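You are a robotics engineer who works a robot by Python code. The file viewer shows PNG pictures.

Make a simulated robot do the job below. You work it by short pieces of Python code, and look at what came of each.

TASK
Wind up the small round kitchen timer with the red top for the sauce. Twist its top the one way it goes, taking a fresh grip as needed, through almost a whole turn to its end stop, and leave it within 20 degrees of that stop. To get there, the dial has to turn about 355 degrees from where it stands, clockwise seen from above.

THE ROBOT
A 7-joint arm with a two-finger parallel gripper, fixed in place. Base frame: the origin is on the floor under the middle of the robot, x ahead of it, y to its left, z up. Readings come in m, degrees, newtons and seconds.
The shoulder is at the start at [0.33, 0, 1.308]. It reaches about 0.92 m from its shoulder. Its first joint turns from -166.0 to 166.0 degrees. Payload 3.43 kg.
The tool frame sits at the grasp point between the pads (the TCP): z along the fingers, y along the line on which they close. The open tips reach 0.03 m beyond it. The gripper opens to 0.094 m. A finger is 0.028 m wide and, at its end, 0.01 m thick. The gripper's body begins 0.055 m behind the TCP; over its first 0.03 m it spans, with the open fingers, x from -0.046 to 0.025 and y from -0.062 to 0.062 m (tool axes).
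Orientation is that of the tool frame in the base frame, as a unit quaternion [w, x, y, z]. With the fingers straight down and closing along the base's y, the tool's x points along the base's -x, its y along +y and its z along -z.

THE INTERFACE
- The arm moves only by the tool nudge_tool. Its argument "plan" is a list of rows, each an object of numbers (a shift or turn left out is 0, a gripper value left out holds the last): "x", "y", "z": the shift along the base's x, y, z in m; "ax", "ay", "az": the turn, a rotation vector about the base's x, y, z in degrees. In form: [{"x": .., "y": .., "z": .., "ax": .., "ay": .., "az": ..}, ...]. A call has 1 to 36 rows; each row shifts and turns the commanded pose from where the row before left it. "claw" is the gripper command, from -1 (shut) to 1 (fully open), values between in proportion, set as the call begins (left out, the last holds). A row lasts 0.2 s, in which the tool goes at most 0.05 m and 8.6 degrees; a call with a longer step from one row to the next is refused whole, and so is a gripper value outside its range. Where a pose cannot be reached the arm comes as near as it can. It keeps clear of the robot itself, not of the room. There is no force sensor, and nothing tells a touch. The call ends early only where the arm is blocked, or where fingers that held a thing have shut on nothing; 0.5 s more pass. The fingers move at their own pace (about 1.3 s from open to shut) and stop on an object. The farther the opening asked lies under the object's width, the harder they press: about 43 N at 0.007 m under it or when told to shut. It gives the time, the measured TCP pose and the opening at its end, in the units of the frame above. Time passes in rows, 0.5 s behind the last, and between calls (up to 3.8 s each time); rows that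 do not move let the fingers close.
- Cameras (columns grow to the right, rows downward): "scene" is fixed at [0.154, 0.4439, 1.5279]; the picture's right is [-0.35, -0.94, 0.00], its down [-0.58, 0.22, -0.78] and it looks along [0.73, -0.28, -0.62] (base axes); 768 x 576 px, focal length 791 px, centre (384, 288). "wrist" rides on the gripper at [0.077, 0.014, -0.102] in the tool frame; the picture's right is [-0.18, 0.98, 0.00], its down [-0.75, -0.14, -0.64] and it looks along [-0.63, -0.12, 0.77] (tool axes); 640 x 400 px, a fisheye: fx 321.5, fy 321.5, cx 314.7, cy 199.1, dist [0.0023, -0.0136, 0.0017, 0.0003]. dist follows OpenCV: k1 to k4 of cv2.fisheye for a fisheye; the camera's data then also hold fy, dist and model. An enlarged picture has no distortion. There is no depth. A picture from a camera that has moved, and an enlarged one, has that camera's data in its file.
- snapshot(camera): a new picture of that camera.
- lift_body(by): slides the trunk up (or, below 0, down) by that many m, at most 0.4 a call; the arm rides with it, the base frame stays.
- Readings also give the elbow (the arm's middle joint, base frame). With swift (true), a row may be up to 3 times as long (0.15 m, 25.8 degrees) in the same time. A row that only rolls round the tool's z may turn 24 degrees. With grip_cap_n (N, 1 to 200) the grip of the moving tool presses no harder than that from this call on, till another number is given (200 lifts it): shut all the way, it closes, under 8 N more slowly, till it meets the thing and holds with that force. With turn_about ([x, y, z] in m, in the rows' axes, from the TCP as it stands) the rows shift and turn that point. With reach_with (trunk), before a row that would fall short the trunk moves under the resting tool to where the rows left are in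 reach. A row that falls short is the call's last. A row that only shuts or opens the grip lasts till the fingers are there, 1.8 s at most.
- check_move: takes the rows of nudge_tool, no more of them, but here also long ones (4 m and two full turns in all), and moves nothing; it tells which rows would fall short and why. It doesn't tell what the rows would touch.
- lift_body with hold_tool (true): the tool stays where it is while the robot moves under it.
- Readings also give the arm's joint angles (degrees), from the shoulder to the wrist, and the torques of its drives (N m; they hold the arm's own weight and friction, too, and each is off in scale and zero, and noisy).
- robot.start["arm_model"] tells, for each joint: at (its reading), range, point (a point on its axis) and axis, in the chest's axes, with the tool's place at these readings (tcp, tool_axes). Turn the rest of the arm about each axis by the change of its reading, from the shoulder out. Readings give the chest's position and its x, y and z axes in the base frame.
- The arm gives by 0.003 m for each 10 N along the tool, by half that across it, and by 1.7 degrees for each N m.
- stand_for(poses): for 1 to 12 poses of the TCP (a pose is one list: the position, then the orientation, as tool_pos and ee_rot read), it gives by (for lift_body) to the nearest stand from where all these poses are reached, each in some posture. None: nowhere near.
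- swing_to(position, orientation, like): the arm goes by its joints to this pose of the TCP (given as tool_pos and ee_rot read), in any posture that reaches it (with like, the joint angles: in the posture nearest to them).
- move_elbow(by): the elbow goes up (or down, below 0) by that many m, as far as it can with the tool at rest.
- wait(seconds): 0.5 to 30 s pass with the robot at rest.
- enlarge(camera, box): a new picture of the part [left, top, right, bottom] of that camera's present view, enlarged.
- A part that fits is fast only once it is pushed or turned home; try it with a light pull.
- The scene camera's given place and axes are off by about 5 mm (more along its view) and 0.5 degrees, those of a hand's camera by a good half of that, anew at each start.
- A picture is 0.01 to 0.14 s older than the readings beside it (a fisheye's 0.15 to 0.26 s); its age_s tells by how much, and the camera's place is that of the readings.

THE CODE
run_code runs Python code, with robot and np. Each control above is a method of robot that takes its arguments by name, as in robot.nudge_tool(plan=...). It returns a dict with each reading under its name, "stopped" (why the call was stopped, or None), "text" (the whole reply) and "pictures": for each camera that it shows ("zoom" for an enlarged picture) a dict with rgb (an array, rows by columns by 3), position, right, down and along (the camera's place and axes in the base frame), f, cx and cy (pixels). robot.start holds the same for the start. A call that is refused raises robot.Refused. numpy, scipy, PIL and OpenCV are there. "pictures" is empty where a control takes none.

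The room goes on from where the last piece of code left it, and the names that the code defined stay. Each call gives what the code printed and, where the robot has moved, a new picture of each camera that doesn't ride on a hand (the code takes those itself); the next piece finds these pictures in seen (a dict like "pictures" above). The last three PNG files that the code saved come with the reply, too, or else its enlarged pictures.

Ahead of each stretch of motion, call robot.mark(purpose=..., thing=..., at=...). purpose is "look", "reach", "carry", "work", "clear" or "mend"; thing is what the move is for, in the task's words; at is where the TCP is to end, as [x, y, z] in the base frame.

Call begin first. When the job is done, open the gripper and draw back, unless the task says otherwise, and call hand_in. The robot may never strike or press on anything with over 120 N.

Request:
begin()

```text
The code runs in /workdir/runs/start0.
clock: 0.0
tool_pos: [0.5277, 0.1364, 1.1969]
ee_rot: [0.0, 0.0, 1.0, 0.0]
width: 0.0942
joint angles: [-95.0, 83.2, 66.5, 138.8, -103.6, -110.5, -44.8]
joint torques: [-0.09, 14.71, -6.42, -1.78, -0.9, 0.03, -0.01]
elbow: [0.3308, 0.3729, 1.2782]
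trunk travel left (down, up): [-0.503, 0.107]
chest position: [0.3307, 0.0006, 1.3077]
chest axes: [[1.0, 0.0, -0.0001], [0.0, 1.0, -0.0001], [0.0001, 0.0001, 1.0]]
at 0 s; pictures: scene
```

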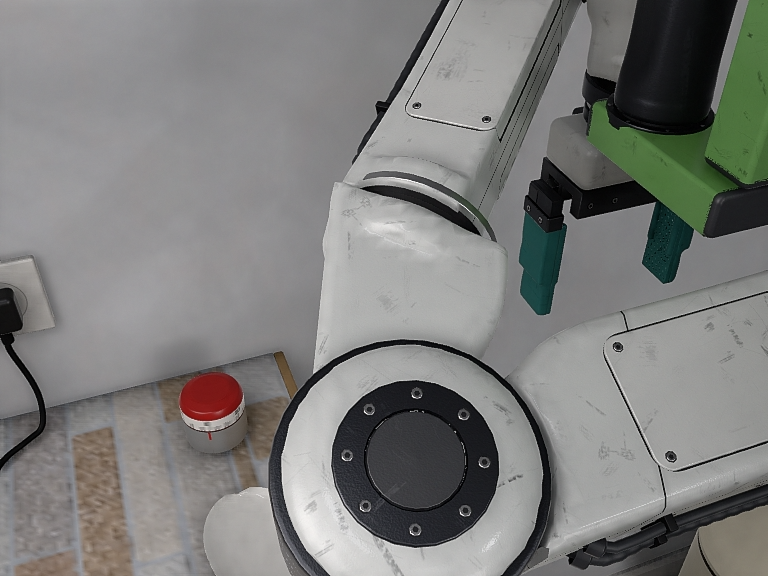

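```python
import json
from PIL import Image
s=robot.start
for k,v in s.items():
    if k!='pictures': print(k, v)
print({k:v for k,v in s['pictures']['scene'].items() if k!='rgb'})
r=robot.enlarge(camera='scene',box=[150,350,278,478])
Image.fromarray(r['pictures']['zoom']['rgb']).save('z1.png')
z1=r['pictures']['zoom']
print({k:v for k,v in z1.items() if k!='rgb'})
r=robot.snapshot(camera='wrist')
w0=r['pictures']['wrist']
print({k:v for k,v in w0.items() if k!='rgb'})
Image.fromarray(w0['rgb']).save('w0.png')
```

```text
stopped None
text clock: 0.0
tool_pos: [0.5277, 0.1364, 1.1969]
ee_rot: [0.0, 0.0, 1.0, 0.0]
width: 0.0942
joint angles: [-95.0, 83.2, 66.5, 138.8, -103.6, -110.5, -44.8]
joint torques: [-0.09, 14.71, -6.42, -1.78, -0.9, 0.03, -0.01]
elbow: [0.3308, 0.3729, 1.2782]
trunk travel left (down, up): [-0.503, 0.107]
chest position: [0.3307, 0.0006, 1.3077]
chest axes: [[1.0, 0.0, -0.0001], [0.0, 1.0, -0.0001], [0.0001, 0.0001, 1.0]]
clock 0.0
tool_pos [0.5277, 0.1364, 1.1969]
ee_rot [0.0, 0.0, 1.0, 0.0]
width 0.0942
joint angles [-95.0, 83.2, 66.5, 138.8, -103.6, -110.5, -44.8]
joint torques [-0.09, 14.71, -6.42, -1.78, -0.9, 0.03, -0.01]
elbow [0.3308, 0.3729, 1.2782]
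trunk travel left (down, up) [-0.503, 0.107]
chest position [0.3307, 0.0006, 1.3077]
chest axes [[1.0, 0.0, -0.0001], [0.0, 1.0, -0.0001], [0.0001, 0.0001, 1.0]]
arm_model {'at': [-95.04, 83.2, 66.45, 138.78, -103.61, -110.48, -44.83], 'range': [[-164.0, 164.0], [-66.0, 124.0], [-147.0, 147.0], [2.0, 147.0], [-164.0, 164.0], [-115.0, 115.0], [-172.0, 172.0]], 'point': [[-0.0002, -0.0002, 0.1003], [-0.0002, -0.0002, 0.0003], [-0.0099, 0.1099, -0.0129], [0.0016, 0.3716, -0.0287], [0.0951, 0.3302, 0.0164], [0.1982, 0.1367, 0.0948], [0.1983, 0.1367, 0.0248]], 'axis': [[0.0001, 0.0001, -1.0], [0.9961, 0.0878, 0.0001], [-0.0871, 0.9892, -0.1183], [0.4076, -0.0729, -0.9103], [0.6646, -0.66, 0.3504], [-0.7046, -0.7096, -0.0001], [0.0005, -0.0003, -1.0]], 'slides': [False, False, False, False, False, False, False], 'tcp': [0.1983, 0.1366, -0.1102], 'tool_axes': [[-1.0, -0.0005, -0.0005], [-0.0005, 1.0, -0.0003], [0.0005, -0.0003, -1.0]]}
{'position': array([0.154 , 0.4439, 1.5279]), 'right': array([-0.3527, -0.9357,  0.    ]), 'down': array([-0.5809,  0.219 , -0.784 ]), 'along': array([ 0.7336, -0.2765, -0.6208]), 'f': 791.3, 'cx': 384.0, 'cy': 288.0, 'age_s': 0.047}
{'position': array([0.154 , 0.4439, 1.5279]), 'right': array([-0.3527, -0.9357,  0.    ]), 'down': array([-0.5809,  0.219 , -0.784 ]), 'along': array([ 0.7336, -0.2765, -0.6208]), 'f': 3560.7, 'cx': 1149.0, 'cy': -279.0, 'age_s': 0.047}
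{'position': array([0.4506, 0.1514, 1.2984]), 'right': array([ 1.836e-01,  9.830e-01, -5.000e-04]), 'down': array([ 0.7539, -0.1405,  0.6418]), 'along': array([ 0.6308, -0.1182, -0.7669]), 'f': 321.5, 'cx': 314.7, 'cy': 199.1, 'fy': 321.5, 'dist': array([ 0.0023, -0.0136,  0.0017,  0.0003]), 'model': 'fisheye', 'age_s': 0.236}
at 0 s; pictures: z1.png, w0.png
```

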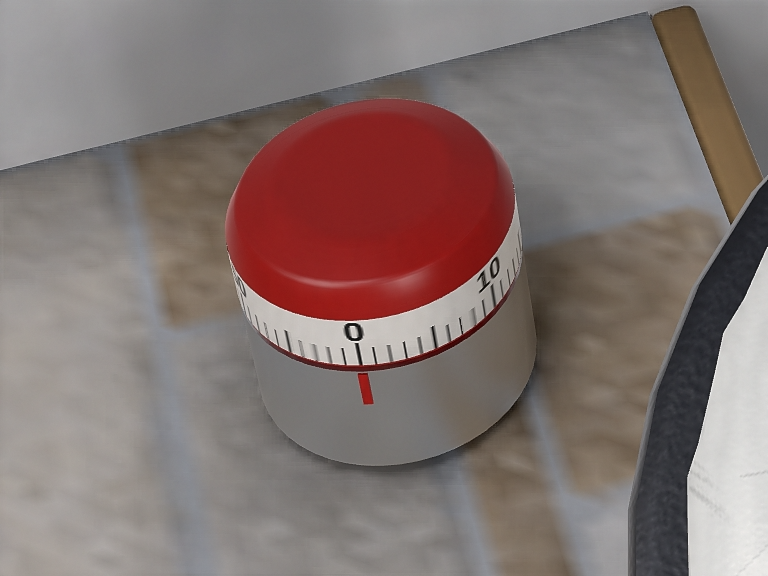

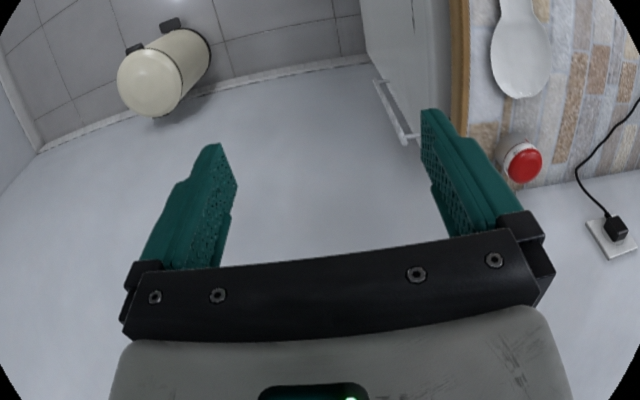

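```python
r=robot.enlarge(camera='wrist',box=[480,120,570,200])
z2=r['pictures']['zoom']
print({k:v for k,v in z2.items() if k!='rgb'}, z2['rgb'].shape)
Image.fromarray(z2['rgb']).save('z2.png')
r=robot.enlarge(camera='wrist',box=[400,0,640,280])
z3=r['pictures']['zoom']
print({k:v for k,v in z3.items() if k!='rgb'}, z3['rgb'].shape)
Image.fromarray(z3['rgb']).save('z3.png')
r=robot.enlarge(camera='scene',box=[0,240,400,576])
z4=r['pictures']['zoom']
print({k:v for k,v in z4.items() if k!='rgb'}, z4['rgb'].shape)
Image.fromarray(z4['rgb']).save('z4.png')
```

```text
{'position': array([0.4506, 0.1514, 1.2984]), 'right': array([ 1.836e-01,  9.830e-01, -5.000e-04]), 'down': array([ 0.7539, -0.1405,  0.6418]), 'along': array([ 0.6308, -0.1182, -0.7669]), 'f': 1307.0, 'cx': -738.8, 'cy': 530.9, 'age_s': 0.236} (640, 640, 3)
{'position': array([0.4506, 0.1514, 1.2984]), 'right': array([ 1.836e-01,  9.830e-01, -5.000e-04]), 'down': array([ 0.7539, -0.1405,  0.6418]), 'along': array([ 0.6308, -0.1182, -0.7669]), 'f': 249.1, 'cx': 105.8, 'cy': 533.9, 'age_s': 0.236} (640, 640, 3)
{'position': array([0.154 , 0.4439, 1.5279]), 'right': array([-0.3527, -0.9357,  0.    ]), 'down': array([-0.5809,  0.219 , -0.784 ]), 'along': array([ 0.7336, -0.2765, -0.6208]), 'f': 1356.5, 'cx': 658.3, 'cy': 82.3, 'age_s': 0.047} (576, 768, 3)
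at 0 s; pictures: z2.png, z3.png, z4.png
```

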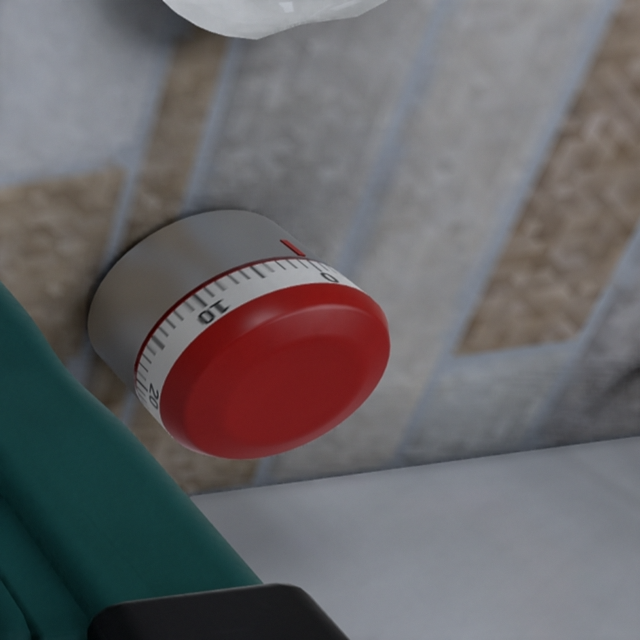

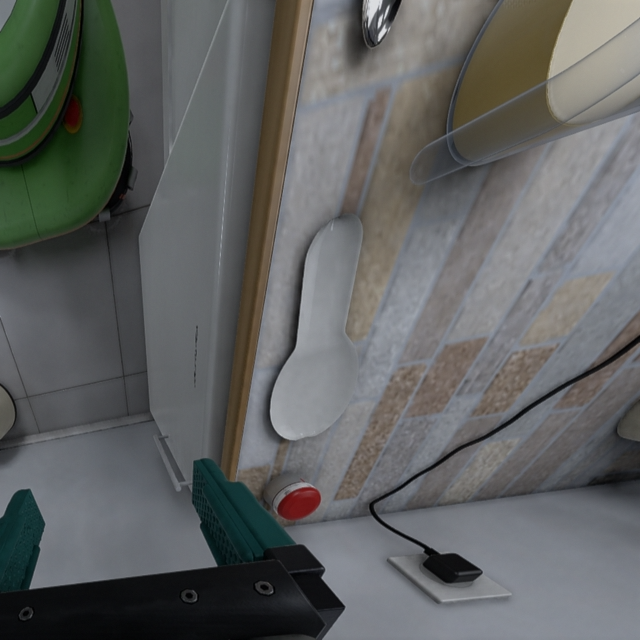

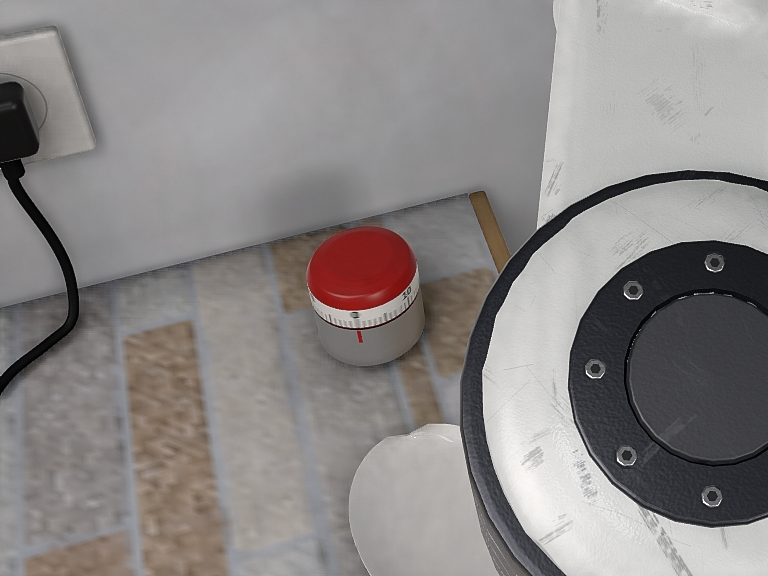

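```python
def ray(c,u,v):
    d=c['along']+c['right']*(u-c['cx'])/c['f']+c['down']*(v-c['cy'])/c['f']
    return np.array(c['position']),d/np.linalg.norm(d)
def proj(c,P):
    P=np.atleast_2d(P)-c['position']
    z=P@c['along']
    return np.stack([c['cx']+c['f']*(P@c['right'])/z,c['cy']+c['f']*(P@c['down'])/z],-1)
def tri(*rs):
    A=np.zeros((3,3));b=np.zeros(3)
    for o,d in rs:
        M=np.eye(3)-np.outer(d,d);A+=M;b+=M@o
    p=np.linalg.solve(A,b)
    return p,[np.linalg.norm(np.cross(p-o,d)) for o,d in rs]
def onz(c,u,v,z):
    o,d=ray(c,u,v);return o+d*(z-o[2])/d[2]
print('mark top',tri(ray(z1,363,374),ray(z2,303,254)))
print('mark bottom',tri(ray(z1,367,404),ray(z2,283,241)))
print('0',tri(ray(z1,353,332),ray(z2,328,278)))
print('10',tri(ray(z1,489,274),ray(z2,213,312)))
print('top',tri(ray(z1,368,183),ray(z2,287,377)))
```

```text
mark top (array([0.69012957, 0.42136642, 0.9471207 ]), [np.float64(0.0004996543022182443), np.float64(0.0004996543022184623)])
mark bottom (array([0.69114984, 0.42181035, 0.93680255]), [np.float64(0.0006790867352417921), np.float64(0.0006790867352418412)])
0 (array([0.69141448, 0.42160662, 0.95922325]), [np.float64(0.0005814064717963486), np.float64(0.0005814064717965407)])
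10 (array([0.69667381, 0.39118917, 0.96017309]), [np.float64(0.0005839870556369617), np.float64(0.0005839870556371334)])
top (array([0.71701477, 0.41083852, 0.97311521]), [np.float64(0.0012807186996607427), np.float64(0.0012807186996607078)])
at 0 s; pictures: none, as the robot has not moved
```

```python
import cv2
from scipy.optimize import least_squares
def redmask(im):
    im=im.astype(int)
    m=((im[...,0]>1.7*im[...,1])&(im[...,0]>1.7*im[...,2])&(im[...,0]>60)).astype(np.uint8)
    n,l,st,_=cv2.connectedComponentsWithStats(m)
    k=1+np.argmax(st[1:,4])
    m=(l==k).astype(np.uint8)
    cs,_=cv2.findContours(m,cv2.RETR_EXTERNAL,cv2.CHAIN_APPROX_NONE)
    return max(cs,key=len)[:,0,:]
c1=redmask(z1['rgb']);c2=redmask(z2['rgb'])
def circ(x,y,z,R,n=360):
    t=np.linspace(0,2*np.pi,n);return np.stack([x+R*np.cos(t),y+R*np.sin(t),0*t+z],-1)
# band top edge
e1=c1[(c1[:,1]>270)&(c1[:,0]>245)&(c1[:,0]<480)][::5]
e2=c2[(c2[:,0]+c2[:,1]*1.3<700)&(c2[:,1]<400)&(c2[:,0]<340)][::5]
b1=np.array([[265,405],[290,437],[330,458],[380,465],[430,458],[480,432],[515,398],[533,365]])
b2=np.array([[89,310],[100,280],[130,247],[180,218],[230,209],[262,214]])
def res(p):
    x,y,z,R,zb,Rb=p
    o=[]
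    for c,e,zz,RR in((z1,e1,z,R),(z2,e2,z,R),(z1,b1,zb,Rb),(z2,b2,zb,Rb)):
        for u,v in e:
            q=onz(c,u,v,zz);o.append(np.hypot(q[0]-x,q[1]-y)-RR)
    return np.array(o)*1000
f=least_squares(res,[.72,.41,.965,.032,.915,.032]);print(f.x,np.std(f.fun))
x,y,zt,R,zb,Rb=f.x
for nm,c in(('a',z1),('b',z2)):
    im=c['rgb'].copy()
    for zz,RR in((zt,R),(zb,Rb),(0.949,R),(0.978,R*.8)):
        for u,v in proj(c,circ(x,y,zz,RR,120)): cv2.circle(im,(int(round(u)),int(round(v))),1,(0,255,0),-1)
    Image.fromarray(im).save(nm+'.png')
for u,v in((0,170),(300,97),(648,12)): print('wall s',onz(z1,u,v,zb))
for u,v in((0,305),(467,193)): print('wall s',onz(z4,u,v,zb))
for u,v in((192,495),(640,435)): print('wall w',onz(z2,u,v,zb))
print('edge',onz(z1,655,17,zb),onz(z1,730,222,zb),onz(z1,692,8,zb))
print('socket',tri(ray(z4,95,148),ray(z3,388,558)),tri(ray(z4,55,27),ray(z3,440,602)))
```

```text
[0.72000669 0.41226048 0.96288128 0.03027471 0.91553975 0.03018913] 0.5392582821607037
wall s [0.81273456 0.48904543 0.91553975]
wall s [0.81228528 0.41755536 0.91553975]
wall s [0.81185204 0.33039415 0.91553975]
wall s [0.81528608 0.61836692 0.91553975]
wall s [0.81210432 0.33062502 0.91553975]
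wall w [0.81197843 0.4371082  0.91553975]
wall w [0.81214387 0.5881232  0.91553975]
edge [0.80944912 0.32920874 0.91553975] [0.73474879 0.33034239 0.91553975] [0.80938141 0.31967609 0.91553975]
socket (array([0.81001064, 0.5383663 , 1.0204816 ]), [np.float64(0.00011344388371054748), np.float64(0.00011344388371041869)]) (array([0.81200514, 0.53822352, 1.10241303]), [np.float64(0.0013822799128363169), np.float64(0.0013822799128361551)])
at 0 s; pictures: a.png, b.png
```

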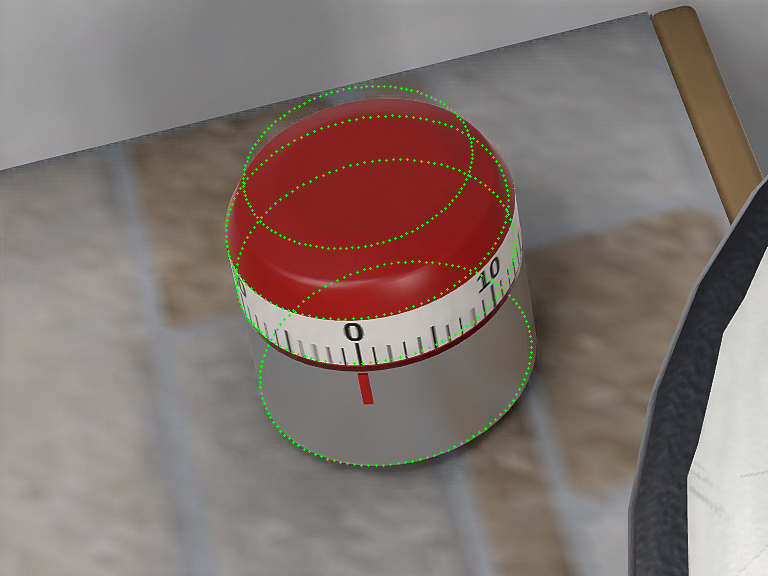

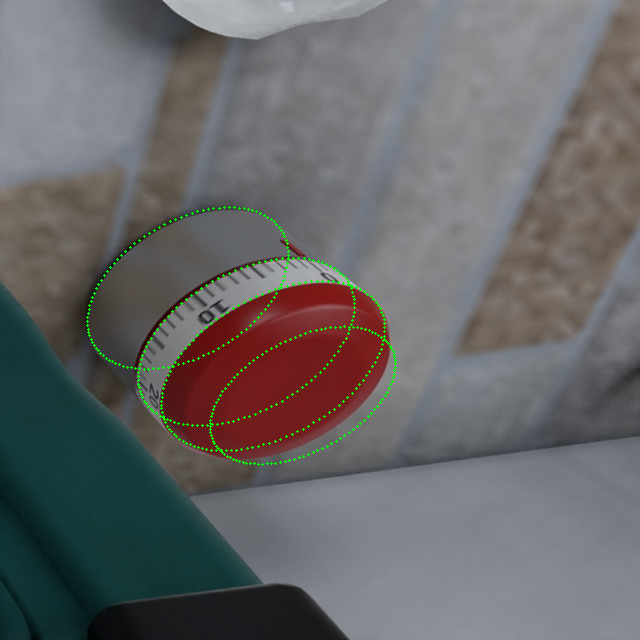

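```python
sc=s['pictures']['scene']
im=sc['rgb'].copy()
p0=np.array(s['tool_pos'])
for dz,RR,col in((0.102,0.092,(255,0,0)),(0.07,0.092,(0,0,255)),(-0.03,0.047,(255,255,0))):
    for u,v in proj(sc,circ(p0[0],p0[1],p0[2]+dz,RR,120)): cv2.circle(im,(int(round(u)),int(round(v))),1,col,-1)
print(proj(sc,w0['position']))
Image.fromarray(im).save('a.png')
C=np.array([0.720,0.412])
d=np.array([C[0],C[1],1.04])-p0
r=robot.check_move(plan=[dict(x=d[0],y=d[1],z=d[2],az=95),dict(z=-0.058),dict(az=-175),dict(az=175),dict(az=-175),dict(z=0.1)])
print(r['text'])
r=robot.check_move(plan=[dict(x=d[0],y=d[1],z=d[2],az=95),dict(z=-0.058)])
print(r)
```

```text
[[687.43236637 186.74108972]]
every row is in reach
{'stopped': None, 'text': 'every row is in reach', 'every row is in reach': '', 'pictures': {}}
at 0 s; pictures: scene, a.png
```

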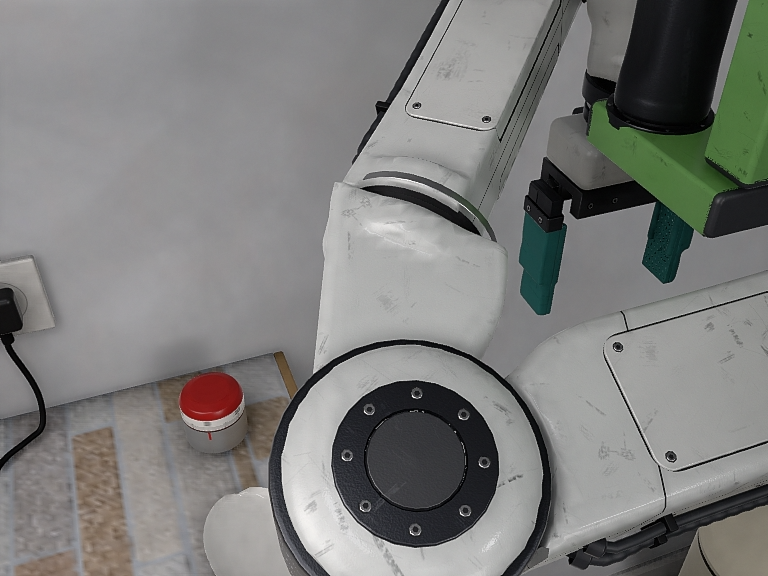

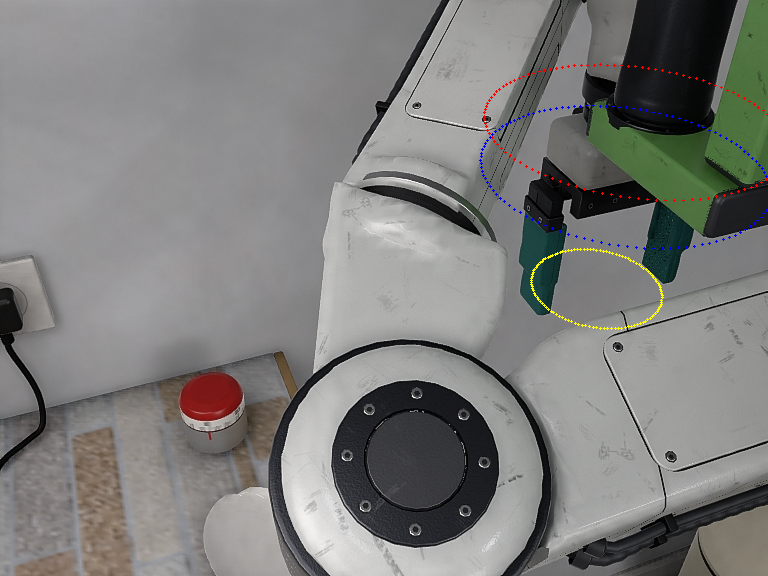

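```python
from scipy.spatial.transform import Rotation as Rot
def yaw_of(r):
    q=r['ee_rot'];M=Rot.from_quat([q[1],q[2],q[3],q[0]]).as_matrix()
    return np.degrees(np.arctan2(-M[1,0],-M[0,0])),M[:,2].round(4)
def sm(t): 
    t=np.clip(t,0,1);return t*t*(3-2*t)
def rows_from(P):
    D=np.diff(np.array(P),axis=0)
    return [dict(x=float(a),y=float(b),z=float(c),az=float(e)) for a,b,c,e in D]
N=18
t=np.linspace(0,1,N+1);u=sm(t)
p3=np.array([C[0],C[1],1.03]);p1=p0+np.array([0.08,0.12,-0.02]);p2=p3+np.array([-0.005,-0.008,0.09])
P=((1-u)**3)[:,None]*p0+(3*u*(1-u)**2)[:,None]*p1+(3*u*u*(1-u))[:,None]*p2+(u**3)[:,None]*p3
plan=rows_from(np.c_[P,93*u])
print(max(np.linalg.norm([q['x'],q['y'],q['z']]) for q in plan),max(q['az'] for q in plan))
print(robot.check_move(plan=plan)['text'])
robot.mark(purpose='reach',thing='red top of the kitchen timer',at=[0.720,0.412,0.982])
r=robot.nudge_tool(plan=plan)
print(r['text'],yaw_of(r), r['pictures'].keys())
w1=robot.snapshot(camera='wrist')['pictures']['wrist']
Image.fromarray(w1['rgb']).save('w1.png')
```

```text
0.036549848177247095 7.718106995884781
every row is in reach
clock: 4.1
tool_pos: [0.7217, 0.4123, 1.0294]
ee_rot: [0.0, 0.726, -0.687, 0.0]
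width: 0.0942
joint angles: [-85.6, 78.8, 85.5, 72.3, -77.9, -90.9, -79.4]
joint torques: [-0.38, 22.4, -9.29, 1.66, -0.87, 0.03, -0.04]
elbow: [0.3934, 0.361, 1.238]
joints allow a turn about the tool's z of: [160.0, -90.0]
trunk travel left (down, up): [-0.503, 0.107]
chest position: [0.3307, 0.0006, 1.3073]
chest axes: [[1.0, 0.0, -0.0002], [0.0, 1.0, -0.0001], [0.0002, 0.0001, 1.0]] (np.float64(93.16202155992131), array([ 0., -0., -1.])) dict_keys([])
at 4 s; pictures: scene, w1.png
```

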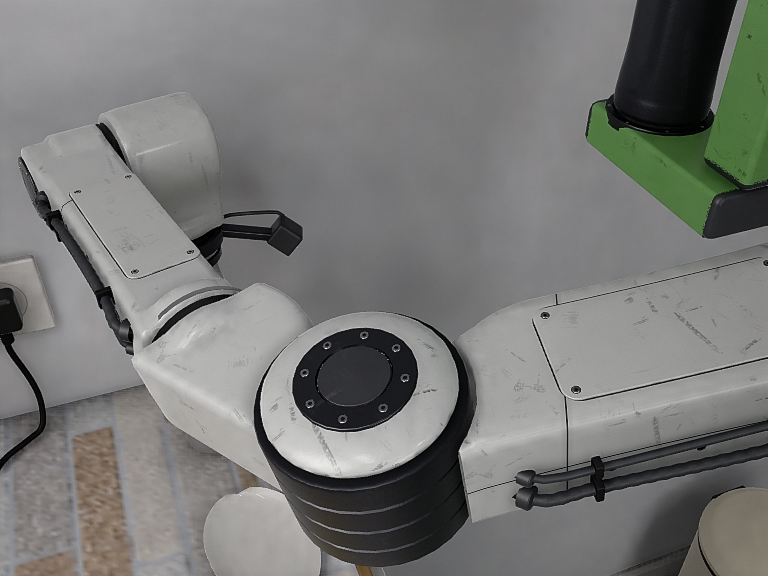

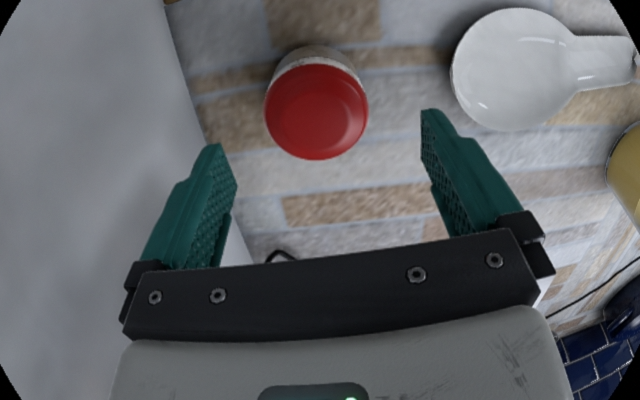

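```python
z5=robot.enlarge(camera='wrist',box=[250,35,385,170])['pictures']['zoom']
print({k:v for k,v in z5.items() if k!='rgb'})
im=z5['rgb'].copy()
for zz,RR in((zt,R),(zb,Rb),(0.949,R)):
    for u_,v_ in proj(z5,circ(x,y,zz,RR,120)): cv2.circle(im,(int(round(u_)),int(round(v_))),1,(0,255,0),-1)
Image.fromarray(im).save('a.png')
Image.fromarray(z5['rgb']).save('b.png')
z6=robot.enlarge(camera='wrist',box=[120,30,560,330])['pictures']['zoom']
im=z6['rgb'].copy()
def toolM(r):
    q=r['ee_rot'];return Rot.from_quat([q[1],q[2],q[3],q[0]]).as_matrix()
M=toolM(r);tp=np.array(r['tool_pos']);r_h=r
for sx in(-.014,0,.014):
    for sy in(-.0471,.0471):
        for sz in (0.03,0,-.03):
            u_,v_=proj(z6,tp+M@np.array([sx,sy,sz]))[0];cv2.circle(im,(int(round(u_)),int(round(v_))),2,(255,255,0),-1)
Image.fromarray(im).resize((1280,1280)).save('c.png')
```

```text
{'position': array([0.7103, 0.3332, 1.1306]), 'right': array([-0.9916,  0.1286,  0.0022]), 'down': array([0.0999, 0.7595, 0.6428]), 'along': array([ 0.0811,  0.6377, -0.7661]), 'f': 1333.8, 'cx': 306.4, 'cy': 760.8, 'age_s': 0.262}
at 4 s; pictures: a.png, b.png, c.png
```

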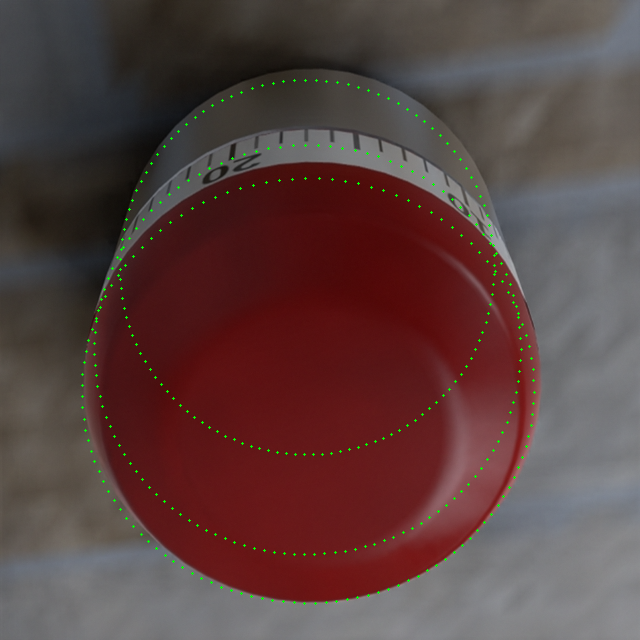

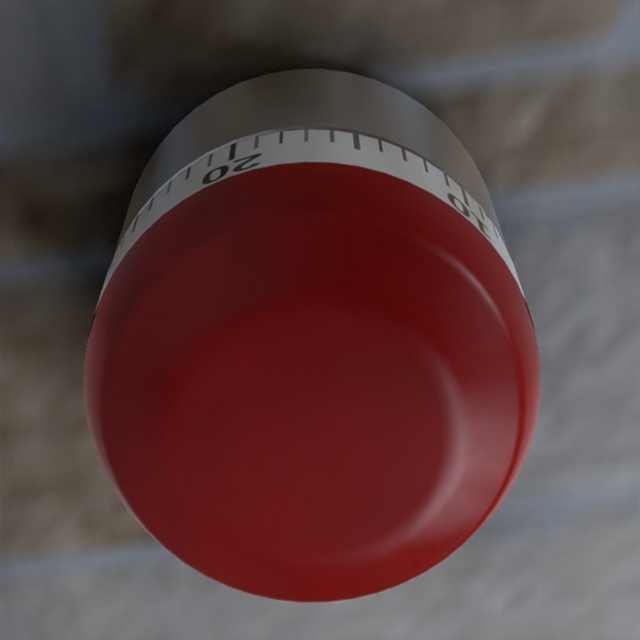

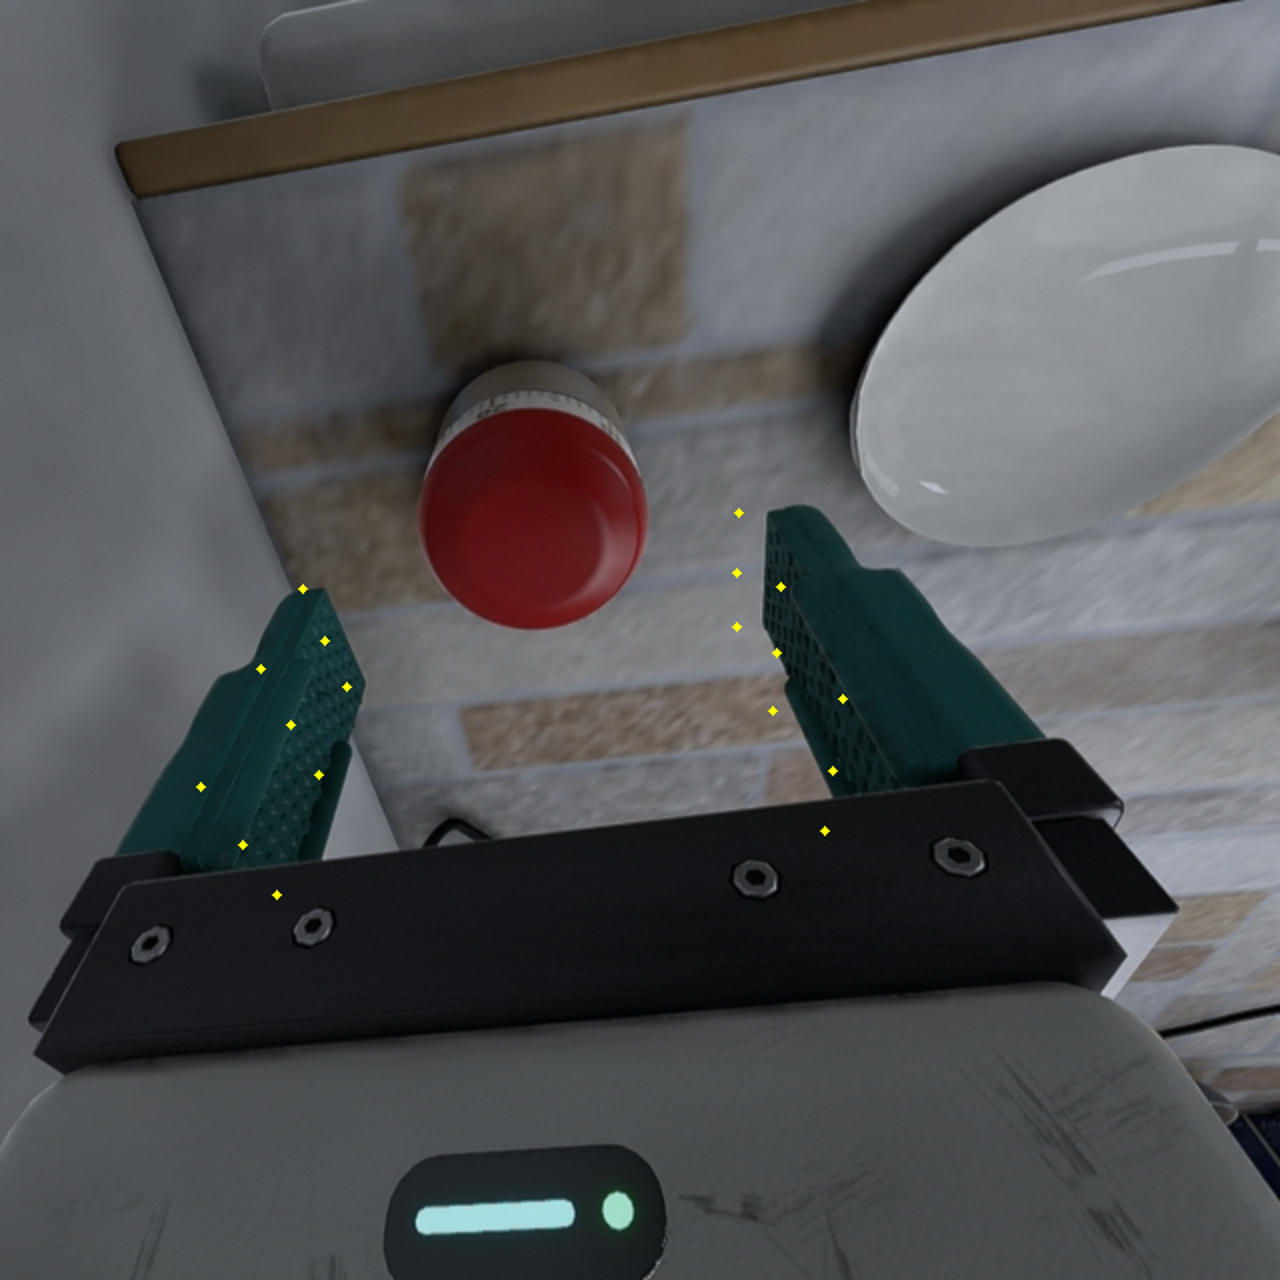

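```python
z7=robot.enlarge(camera='wrist',box=[175,130,255,210])['pictures']['zoom']
z8=robot.enlarge(camera='wrist',box=[395,100,475,180])['pictures']['zoom']
Image.fromarray(np.clip(z7['rgb']*1.8,0,255).astype(np.uint8)).save('a.png')
Image.fromarray(np.clip(z8['rgb']*1.8,0,255).astype(np.uint8)).save('b.png')
for c,sy in((z7,-1),(z8,1)):
    print([proj(c,tp+M@np.array([sx,sy*.0471,.03]))[0].round(1) for sx in(.014,-.014)])
Image.fromarray(np.clip(sc['rgb'][160:330,500:710]*1.6,0,255).astype(np.uint8)).resize((1050,850),Image.BICUBIC).save('c.png')
M0=toolM(s)
for sy in(-1,1):
    print([((proj(sc,p0+M0@np.array([sx,sy*.0471,.03]))[0]-[500,160])*5).round(1) for sx in(.014,-.014)])
```

```text
[array([300.8, 132.9]), array([451.6, 462.1])]
[array([107.5, 137.6]), array([103.2, 487.4])]
[array([803.6, 615.8]), array([692.3, 510.5])]
[array([245.2, 760.4]), array([148.7, 645.3])]
at 4 s; pictures: a.png, b.png, c.png
```

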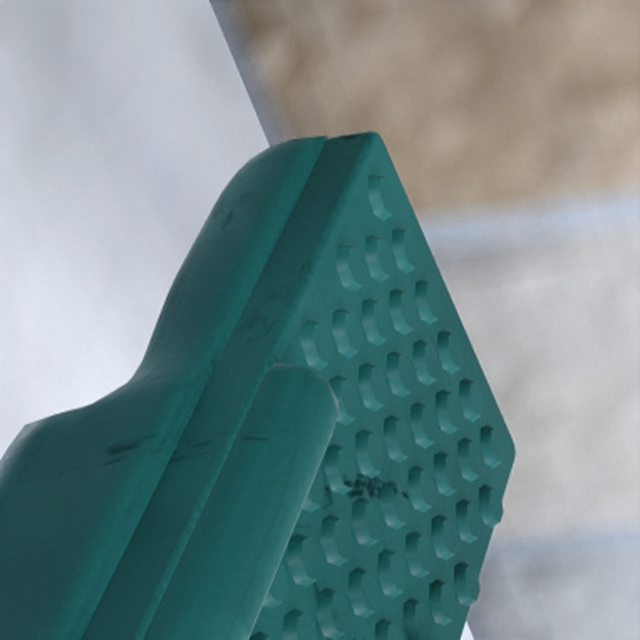

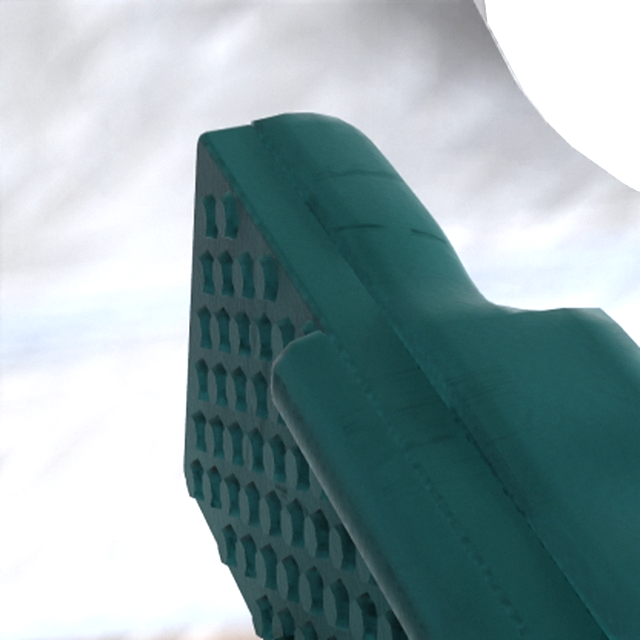

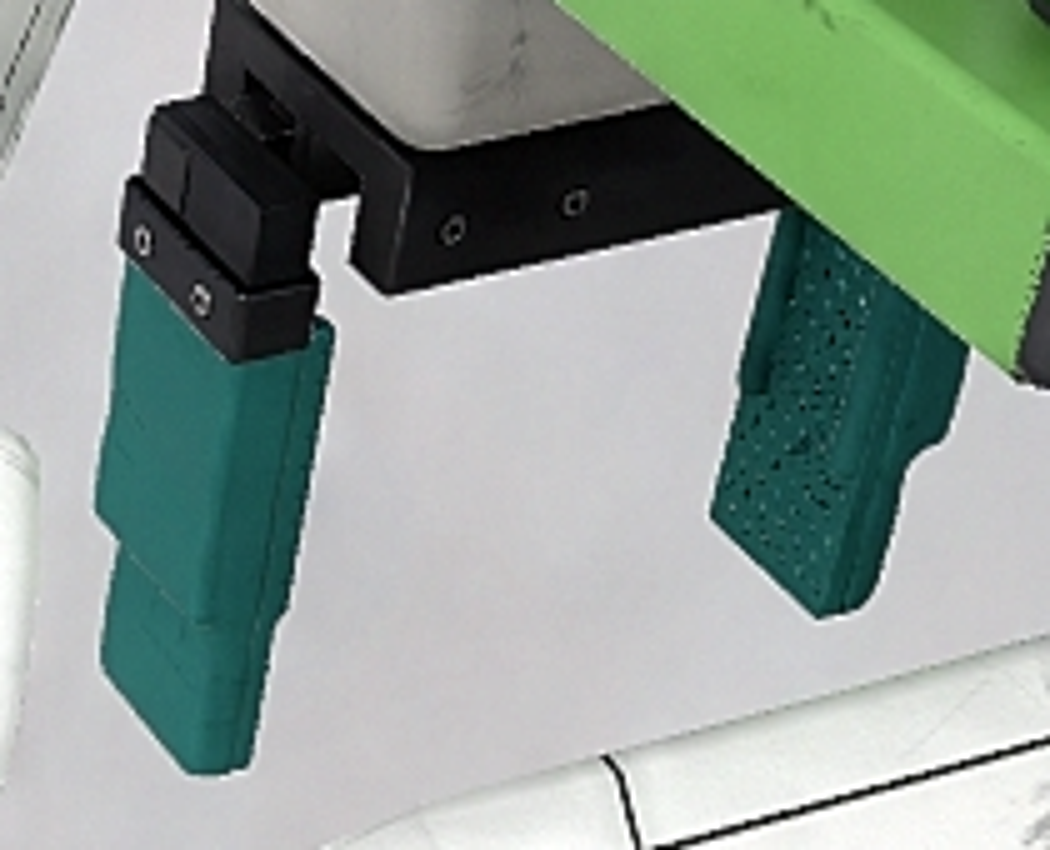

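```python
def adj(c,d,Mt=None):
    Mt=np.eye(3) if Mt is None else Mt
    Rr=Rot.from_rotvec(Mt@np.radians(d[3:])).as_matrix()
    o=dict(c);o['position']=c['position']+Mt@d[:3]/1000
    for k in('right','down','along'):o[k]=Rr@c[k]
    return o
e5=np.array([[113,280],[146,229],[188,192],[240,169],[310,161],[380,171],[440,199],[490,240],[520,287]])
b5=np.array([[150,162],[190,114],[245,80],[310,69],[380,83],[440,121],[478,175]])
l5=np.array([[167,181],[234,140],[307,128],[380,139],[446,174]])
l1=np.array([[270,340],[313,360],[361,366],[406,360],[450,343],[497,305]])
l2=np.array([[139,358],[165,315],[195,291],[250,265],[300,259]])
def res2(p):
    ds,dw=p[:6],p[6:12];x,y,zt,R,zb,Rb,zl,wx,ey=p[12:21]
    S=adj(sc,ds);Z1=adj(z1,ds);Z4=adj(z4,ds);Z2=adj(z2,dw,M0);Z3=adj(z3,dw,M0);Z5,Z6,Z7,Z8=[adj(c,dw,M) for c in(z5,z6,z7,z8)]
    o=list(ds[:3]/5)+list(ds[3:]/.5)+list(dw[:3]/3)+list(dw[3:]/.3)
    for c,e,zz,RR in((Z1,e1[::5],zt,R),(Z2,e2[::5],zt,R),(Z1,b1,zb,Rb),(Z2,b2,zb,Rb),(Z5,e5,zt,R),(Z5,b5,zb,Rb),(Z5,l5,zl,R),(Z1,l1,zl,R),(Z2,l2,zl,R)):
        for u,v in e:
            q=onz(c,u,v,zz);o.append((np.hypot(q[0]-x,q[1]-y)-RR)/.0006)
    def pr(c,uv,P,sig):
        oo,d=ray(c,*uv);return list(np.cross(P-oo,d)/sig)
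    for c,uv,sx,sy in((Z7,(379,130),1,-1),(Z7,(517,455),-1,-1),(Z8,(198,132),1,1),(Z8,(183,478),-1,1)):
        o+=pr(c,uv,tp+M@np.array([sx*.014,sy*.0475,.03]),.0004)
    for uv,sx,sy in(((820,620),1,-1),((709,515),-1,-1),((252,768),1,1)):
        o+=pr(S,(np.array(uv))/5+[500,160],p0+M0@np.array([sx*.014,sy*.0475,.03]),.0008)
    o+=pr(Z1,(653,13),np.array([wx,ey,zb]),.0015)+pr(Z6,(67,100),np.array([wx,ey,zb]),.0015)
    for c,uv in((Z1,(0,170)),(Z4,(0,305)),(Z2,(192,495)),(Z2,(640,435)),(Z6,(150,295)),(Z6,(199,424))):
        o.append((onz(c,*uv,zb)[0]-wx)/.001)
    for rs in ([(Z1,(363,374)),(Z2,(303,254))],[(Z1,(497,305)),(Z2,(195,292)),(Z5,(465,191))],[(Z1,(436,348)),(Z2,(251,266))],[(Z4,(95,148)),(Z3,(388,558))]):
        P_,_=tri(*[ray(c,*uv) for c,uv in rs])
        for c,uv in rs:o+=pr(c,uv,P_,.0006)
    return np.array(o)
f2=least_squares(res2,np.r_[np.zeros(12),x,y,zt,R,zb,Rb,.949,.812,.33],x_scale=np.r_[np.ones(12),np.ones(9)*.001])
np.set_printoptions(suppress=True,precision=4)
print(f2.x,np.std(f2.fun));print(np.sqrt(np.diag(np.linalg.inv(f2.jac.T@f2.jac))))
ds,dw=f2.x[:6],f2.x[6:12]
```

```text
[ 1.6277  0.2547  1.8147 -0.1012  0.2883  0.2634  0.7132 -5.6344 -0.1211
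  0.0048 -0.022  -0.1705  0.7251  0.413   0.9562  0.0313  0.9077  0.0309
  0.9412  0.8183  0.3306] 0.43448162675389423
[2.0258 3.1106 2.0897 0.1844 0.1994 0.2022 0.5603 0.372  0.5279 0.109
 0.1614 0.1181 0.0003 0.0005 0.0012 0.0003 0.0014 0.0003 0.0013 0.0007
 0.0012]
at 4 s; pictures: none, as the robot has not moved
```

```python
G=np.array([0.7251,0.413,0.9755])
d=G-tp
t=np.linspace(0,1,6)
P=np.c_[d[0]*sm(t*1.6),d[1]*sm(t*1.6),d[2]*sm(t),0*t]
robot.mark(purpose='reach',thing='red top of the kitchen timer',at=G.tolist())
r=robot.nudge_tool(plan=rows_from(P));r_g=r
print(r['text'],yaw_of(r))
def look(r,box=[225,60,415,250]):
    z=robot.enlarge(camera='wrist',box=box)['pictures']['zoom']
    return adj(z,dw,toolM(r)),z
Z9,z9=look(r)
x,y,zt,R,zb,Rb,zl=f2.x[12:19]
def overlay(Z,x,y,name,gain=1.5):
    im=np.clip(Z['rgb']*gain,0,255).astype(np.uint8)
    for zz,RR in((zt,R),(zb,Rb),(zl,R)):
        for u_,v_ in proj(Z,circ(x,y,zz,RR,120)): cv2.circle(im,(int(round(u_)),int(round(v_))),1,(0,255,0),-1)
    Image.fromarray(im).save(name)
overlay(Z9,x,y,'a.png')
Image.fromarray(robot.snapshot(camera='wrist')['pictures']['wrist']['rgb']).save('b.png')
```

```text
clock: 6.0
tool_pos: [0.725, 0.4138, 0.9764]
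ee_rot: [0.001, 0.726, -0.687, 0.0]
width: 0.0942
joint angles: [-84.7, 74.8, 88.0, 69.0, -75.0, -86.4, -77.7]
joint torques: [-0.01, 22.91, -9.01, 1.64, -1.04, -0.01, 0.02]
elbow: [0.4006, 0.3531, 1.2108]
joints allow a turn about the tool's z of: [250.0, -100.0]
trunk travel left (down, up): [-0.503, 0.107]
chest position: [0.3307, 0.0006, 1.3082]
chest axes: [[1.0, 0.0, -0.0002], [0.0, 1.0, -0.0002], [0.0002, 0.0002, 1.0]] (np.float64(93.16207882315388), array([-0.0014, -0.0015, -1.    ]))
at 6 s; pictures: scene, a.png, b.png
```

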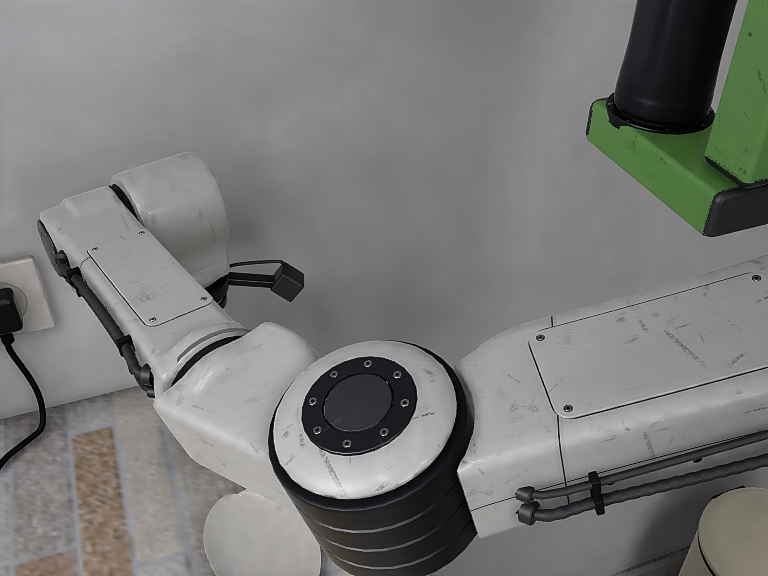

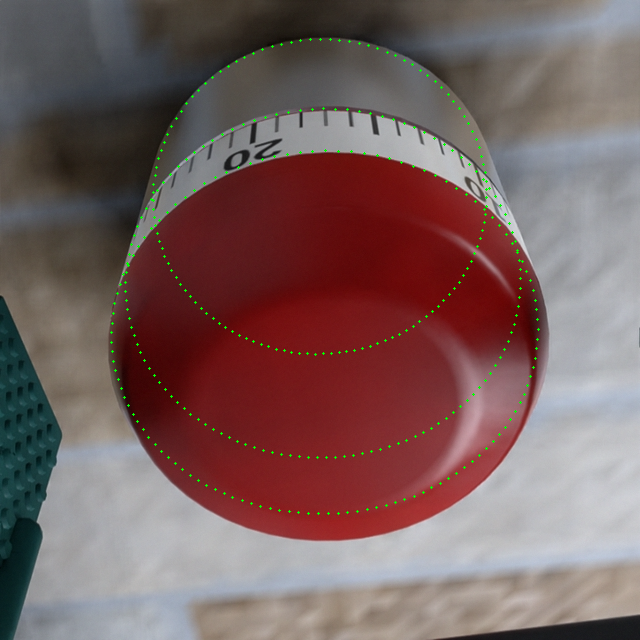

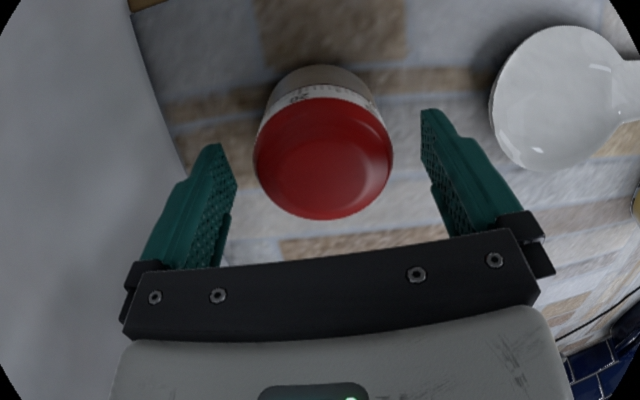

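```python
robot.mark(purpose='work',thing='red top of the kitchen timer',at=G.tolist())
r=robot.nudge_tool(plan=[dict(x=0)],claw=-1,grip_cap_n=25)
print(r['text'],yaw_of(r))
Z10,z10=look(r);r10=r
overlay(Z10,x,y,'a.png')
Image.fromarray(robot.snapshot(camera='wrist')['pictures']['wrist']['rgb']).save('b.png')
```

```text
clock: 8.2
tool_pos: [0.7245, 0.4132, 0.9771]
ee_rot: [0.001, 0.726, -0.687, 0.0]
width: 0.0608
joint angles: [-84.6, 74.8, 87.9, 68.9, -75.1, -86.6, -77.6]
joint torques: [0.31, 22.65, -8.4, 1.55, -0.8, 0.05, -0.04]
elbow: [0.4006, 0.3531, 1.2108]
joints allow a turn about the tool's z of: [250.0, -100.0]
trunk travel left (down, up): [-0.503, 0.107]
chest position: [0.3307, 0.0006, 1.3082]
chest axes: [[1.0, 0.0, -0.0001], [0.0, 1.0, -0.0001], [0.0001, 0.0001, 1.0]] (np.float64(93.16207882315388), array([-0.0014, -0.0015, -1.    ]))
at 8 s; pictures: scene, a.png, b.png
```

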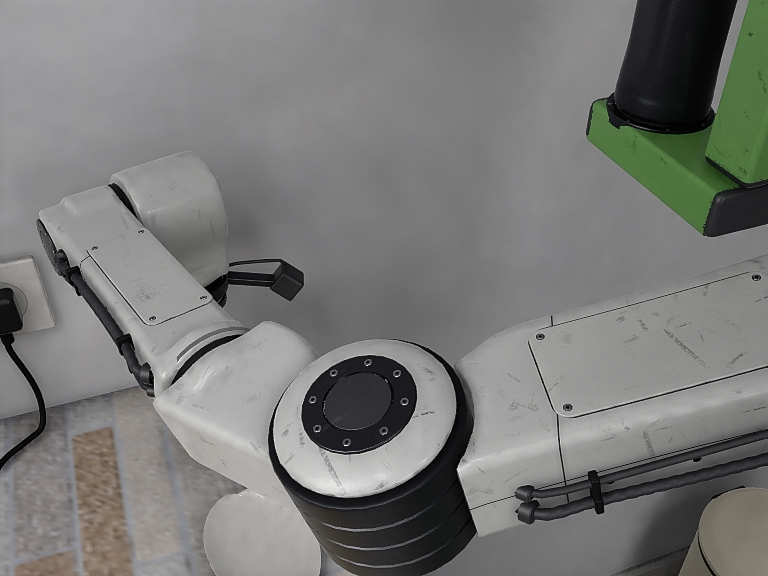

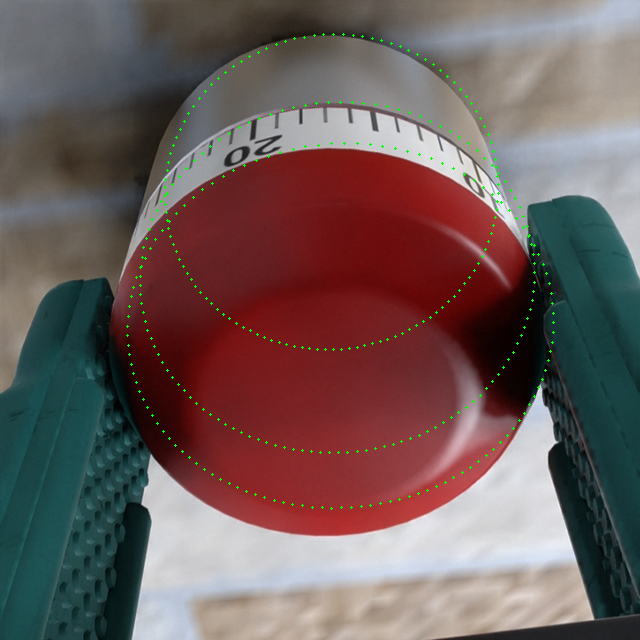

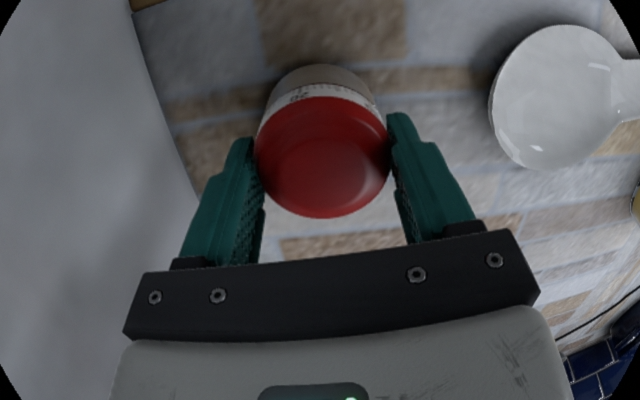

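```python
r=robot.nudge_tool(plan=[dict(az=-a) for a in (7,12,14,14,8)])
print(r['text'],yaw_of(r))
Z11,z11=look(r);r11=r
overlay(Z11,x,y,'a.png')
Image.fromarray(robot.snapshot(camera='wrist')['pictures']['wrist']['rgb']).save('b.png')
Z1=adj(z1,ds)
mk=onz(Z1,363,374,zl-0.0015);print('mark',mk,np.degrees(np.arctan2(mk[1]-y,mk[0]-x)),proj(Z11,mk))
```

```text
clock: 9.5
tool_pos: [0.7245, 0.413, 0.9771]
ee_rot: [-0.002, -0.324, 0.946, 0.001]
width: 0.0608
joint angles: [-84.5, 76.7, 90.8, 68.9, -77.7, -84.7, -22.9]
joint torques: [0.68, 22.32, -8.79, 1.43, -0.95, 0.23, -0.04]
elbow: [0.3991, 0.3565, 1.2223]
joints allow a turn about the tool's z of: [190.0, -150.0]
trunk travel left (down, up): [-0.503, 0.107]
chest position: [0.3306, 0.0006, 1.3075]
chest axes: [[1.0, 0.0001, -0.0001], [-0.0001, 1.0, -0.0002], [0.0001, 0.0002, 1.0]] (np.float64(37.812408465509755), array([-0.0044,  0.0006, -1.    ]))
mark [0.6943 0.4227 0.9397] 162.48145869188855 [[490.2454 163.133 ]]
at 10 s; pictures: scene, a.png, b.png
```

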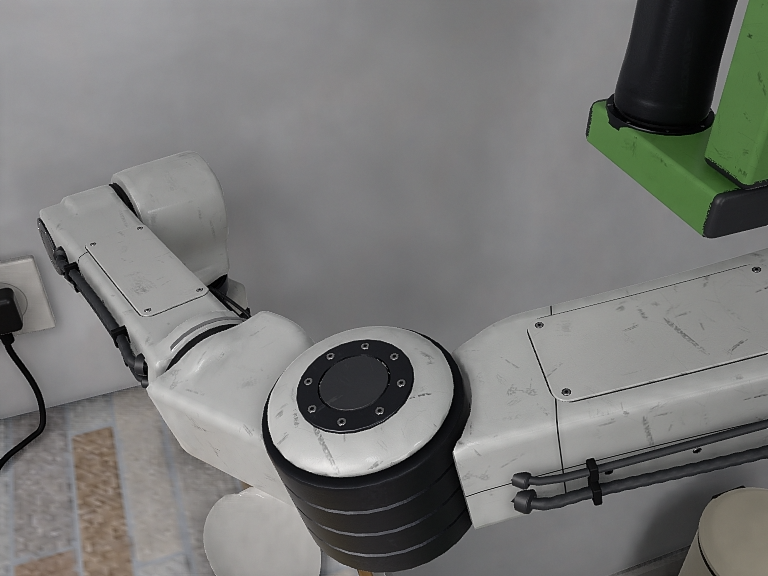

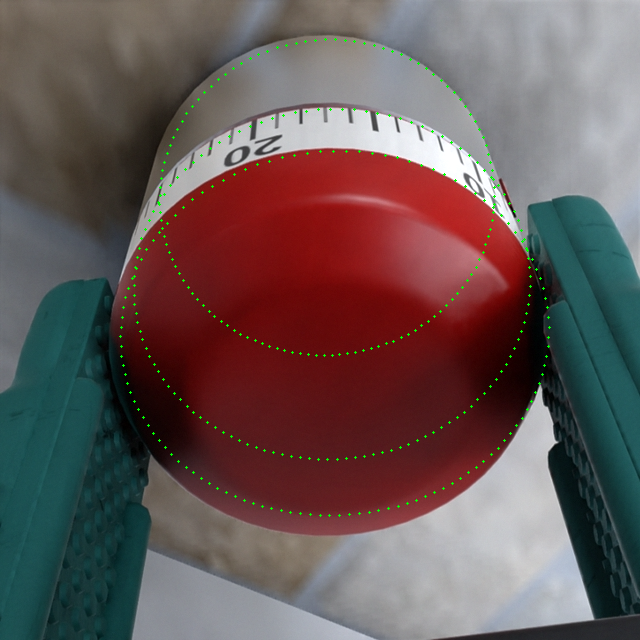

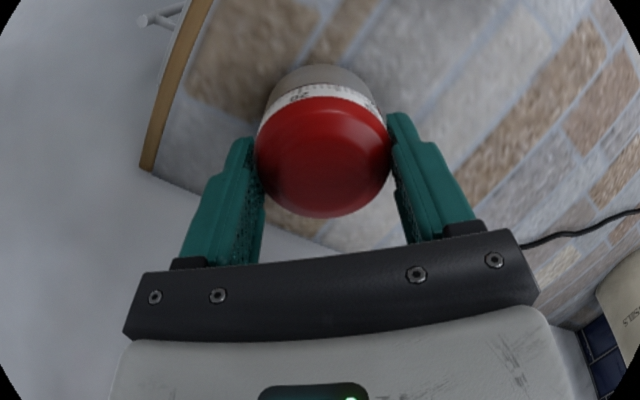

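```python
Z12,z12=look(r,[335,70,405,140])
def fit_center(Z):
    im=Z['rgb'];c=redmask(im)
    P_=np.array([onz(Z,u,v,zt) for u,v in c[::3]])
    dirc=Z['position'][:2]-[x,y];dirc/=np.linalg.norm(dirc)
    q=P_[:,:2]-[x,y];rr=np.linalg.norm(q,axis=1)
    k=((q@dirc)/rr>np.cos(np.radians(58)))&(abs(rr-R)<.006)
    f=least_squares(lambda p:(np.linalg.norm(P_[k,:2]-p,axis=1)-R)*1000,[x,y],loss='soft_l1',f_scale=.2)
    return f.x
c11=fit_center(Z11);print(c11,fit_center(Z10),fit_center(Z9))
im=np.clip(Z12['rgb']*1.4,0,255).astype(np.uint8)
for a in(162.5,):
  for RR in (R,R+.0008):
    for zz in(0.9397,0.929):
        u_,v_=proj(Z12,[c11[0]+RR*np.cos(np.radians(a)),c11[1]+RR*np.sin(np.radians(a)),zz])[0];cv2.circle(im,(int(u_),int(v_)),2,(0,255,0),-1)
Image.fromarray(im).save('a.png')
```

```text
[0.7253 0.4119] [0.727  0.4135] [0.7233 0.414 ]
at 10 s; pictures: a.png
```

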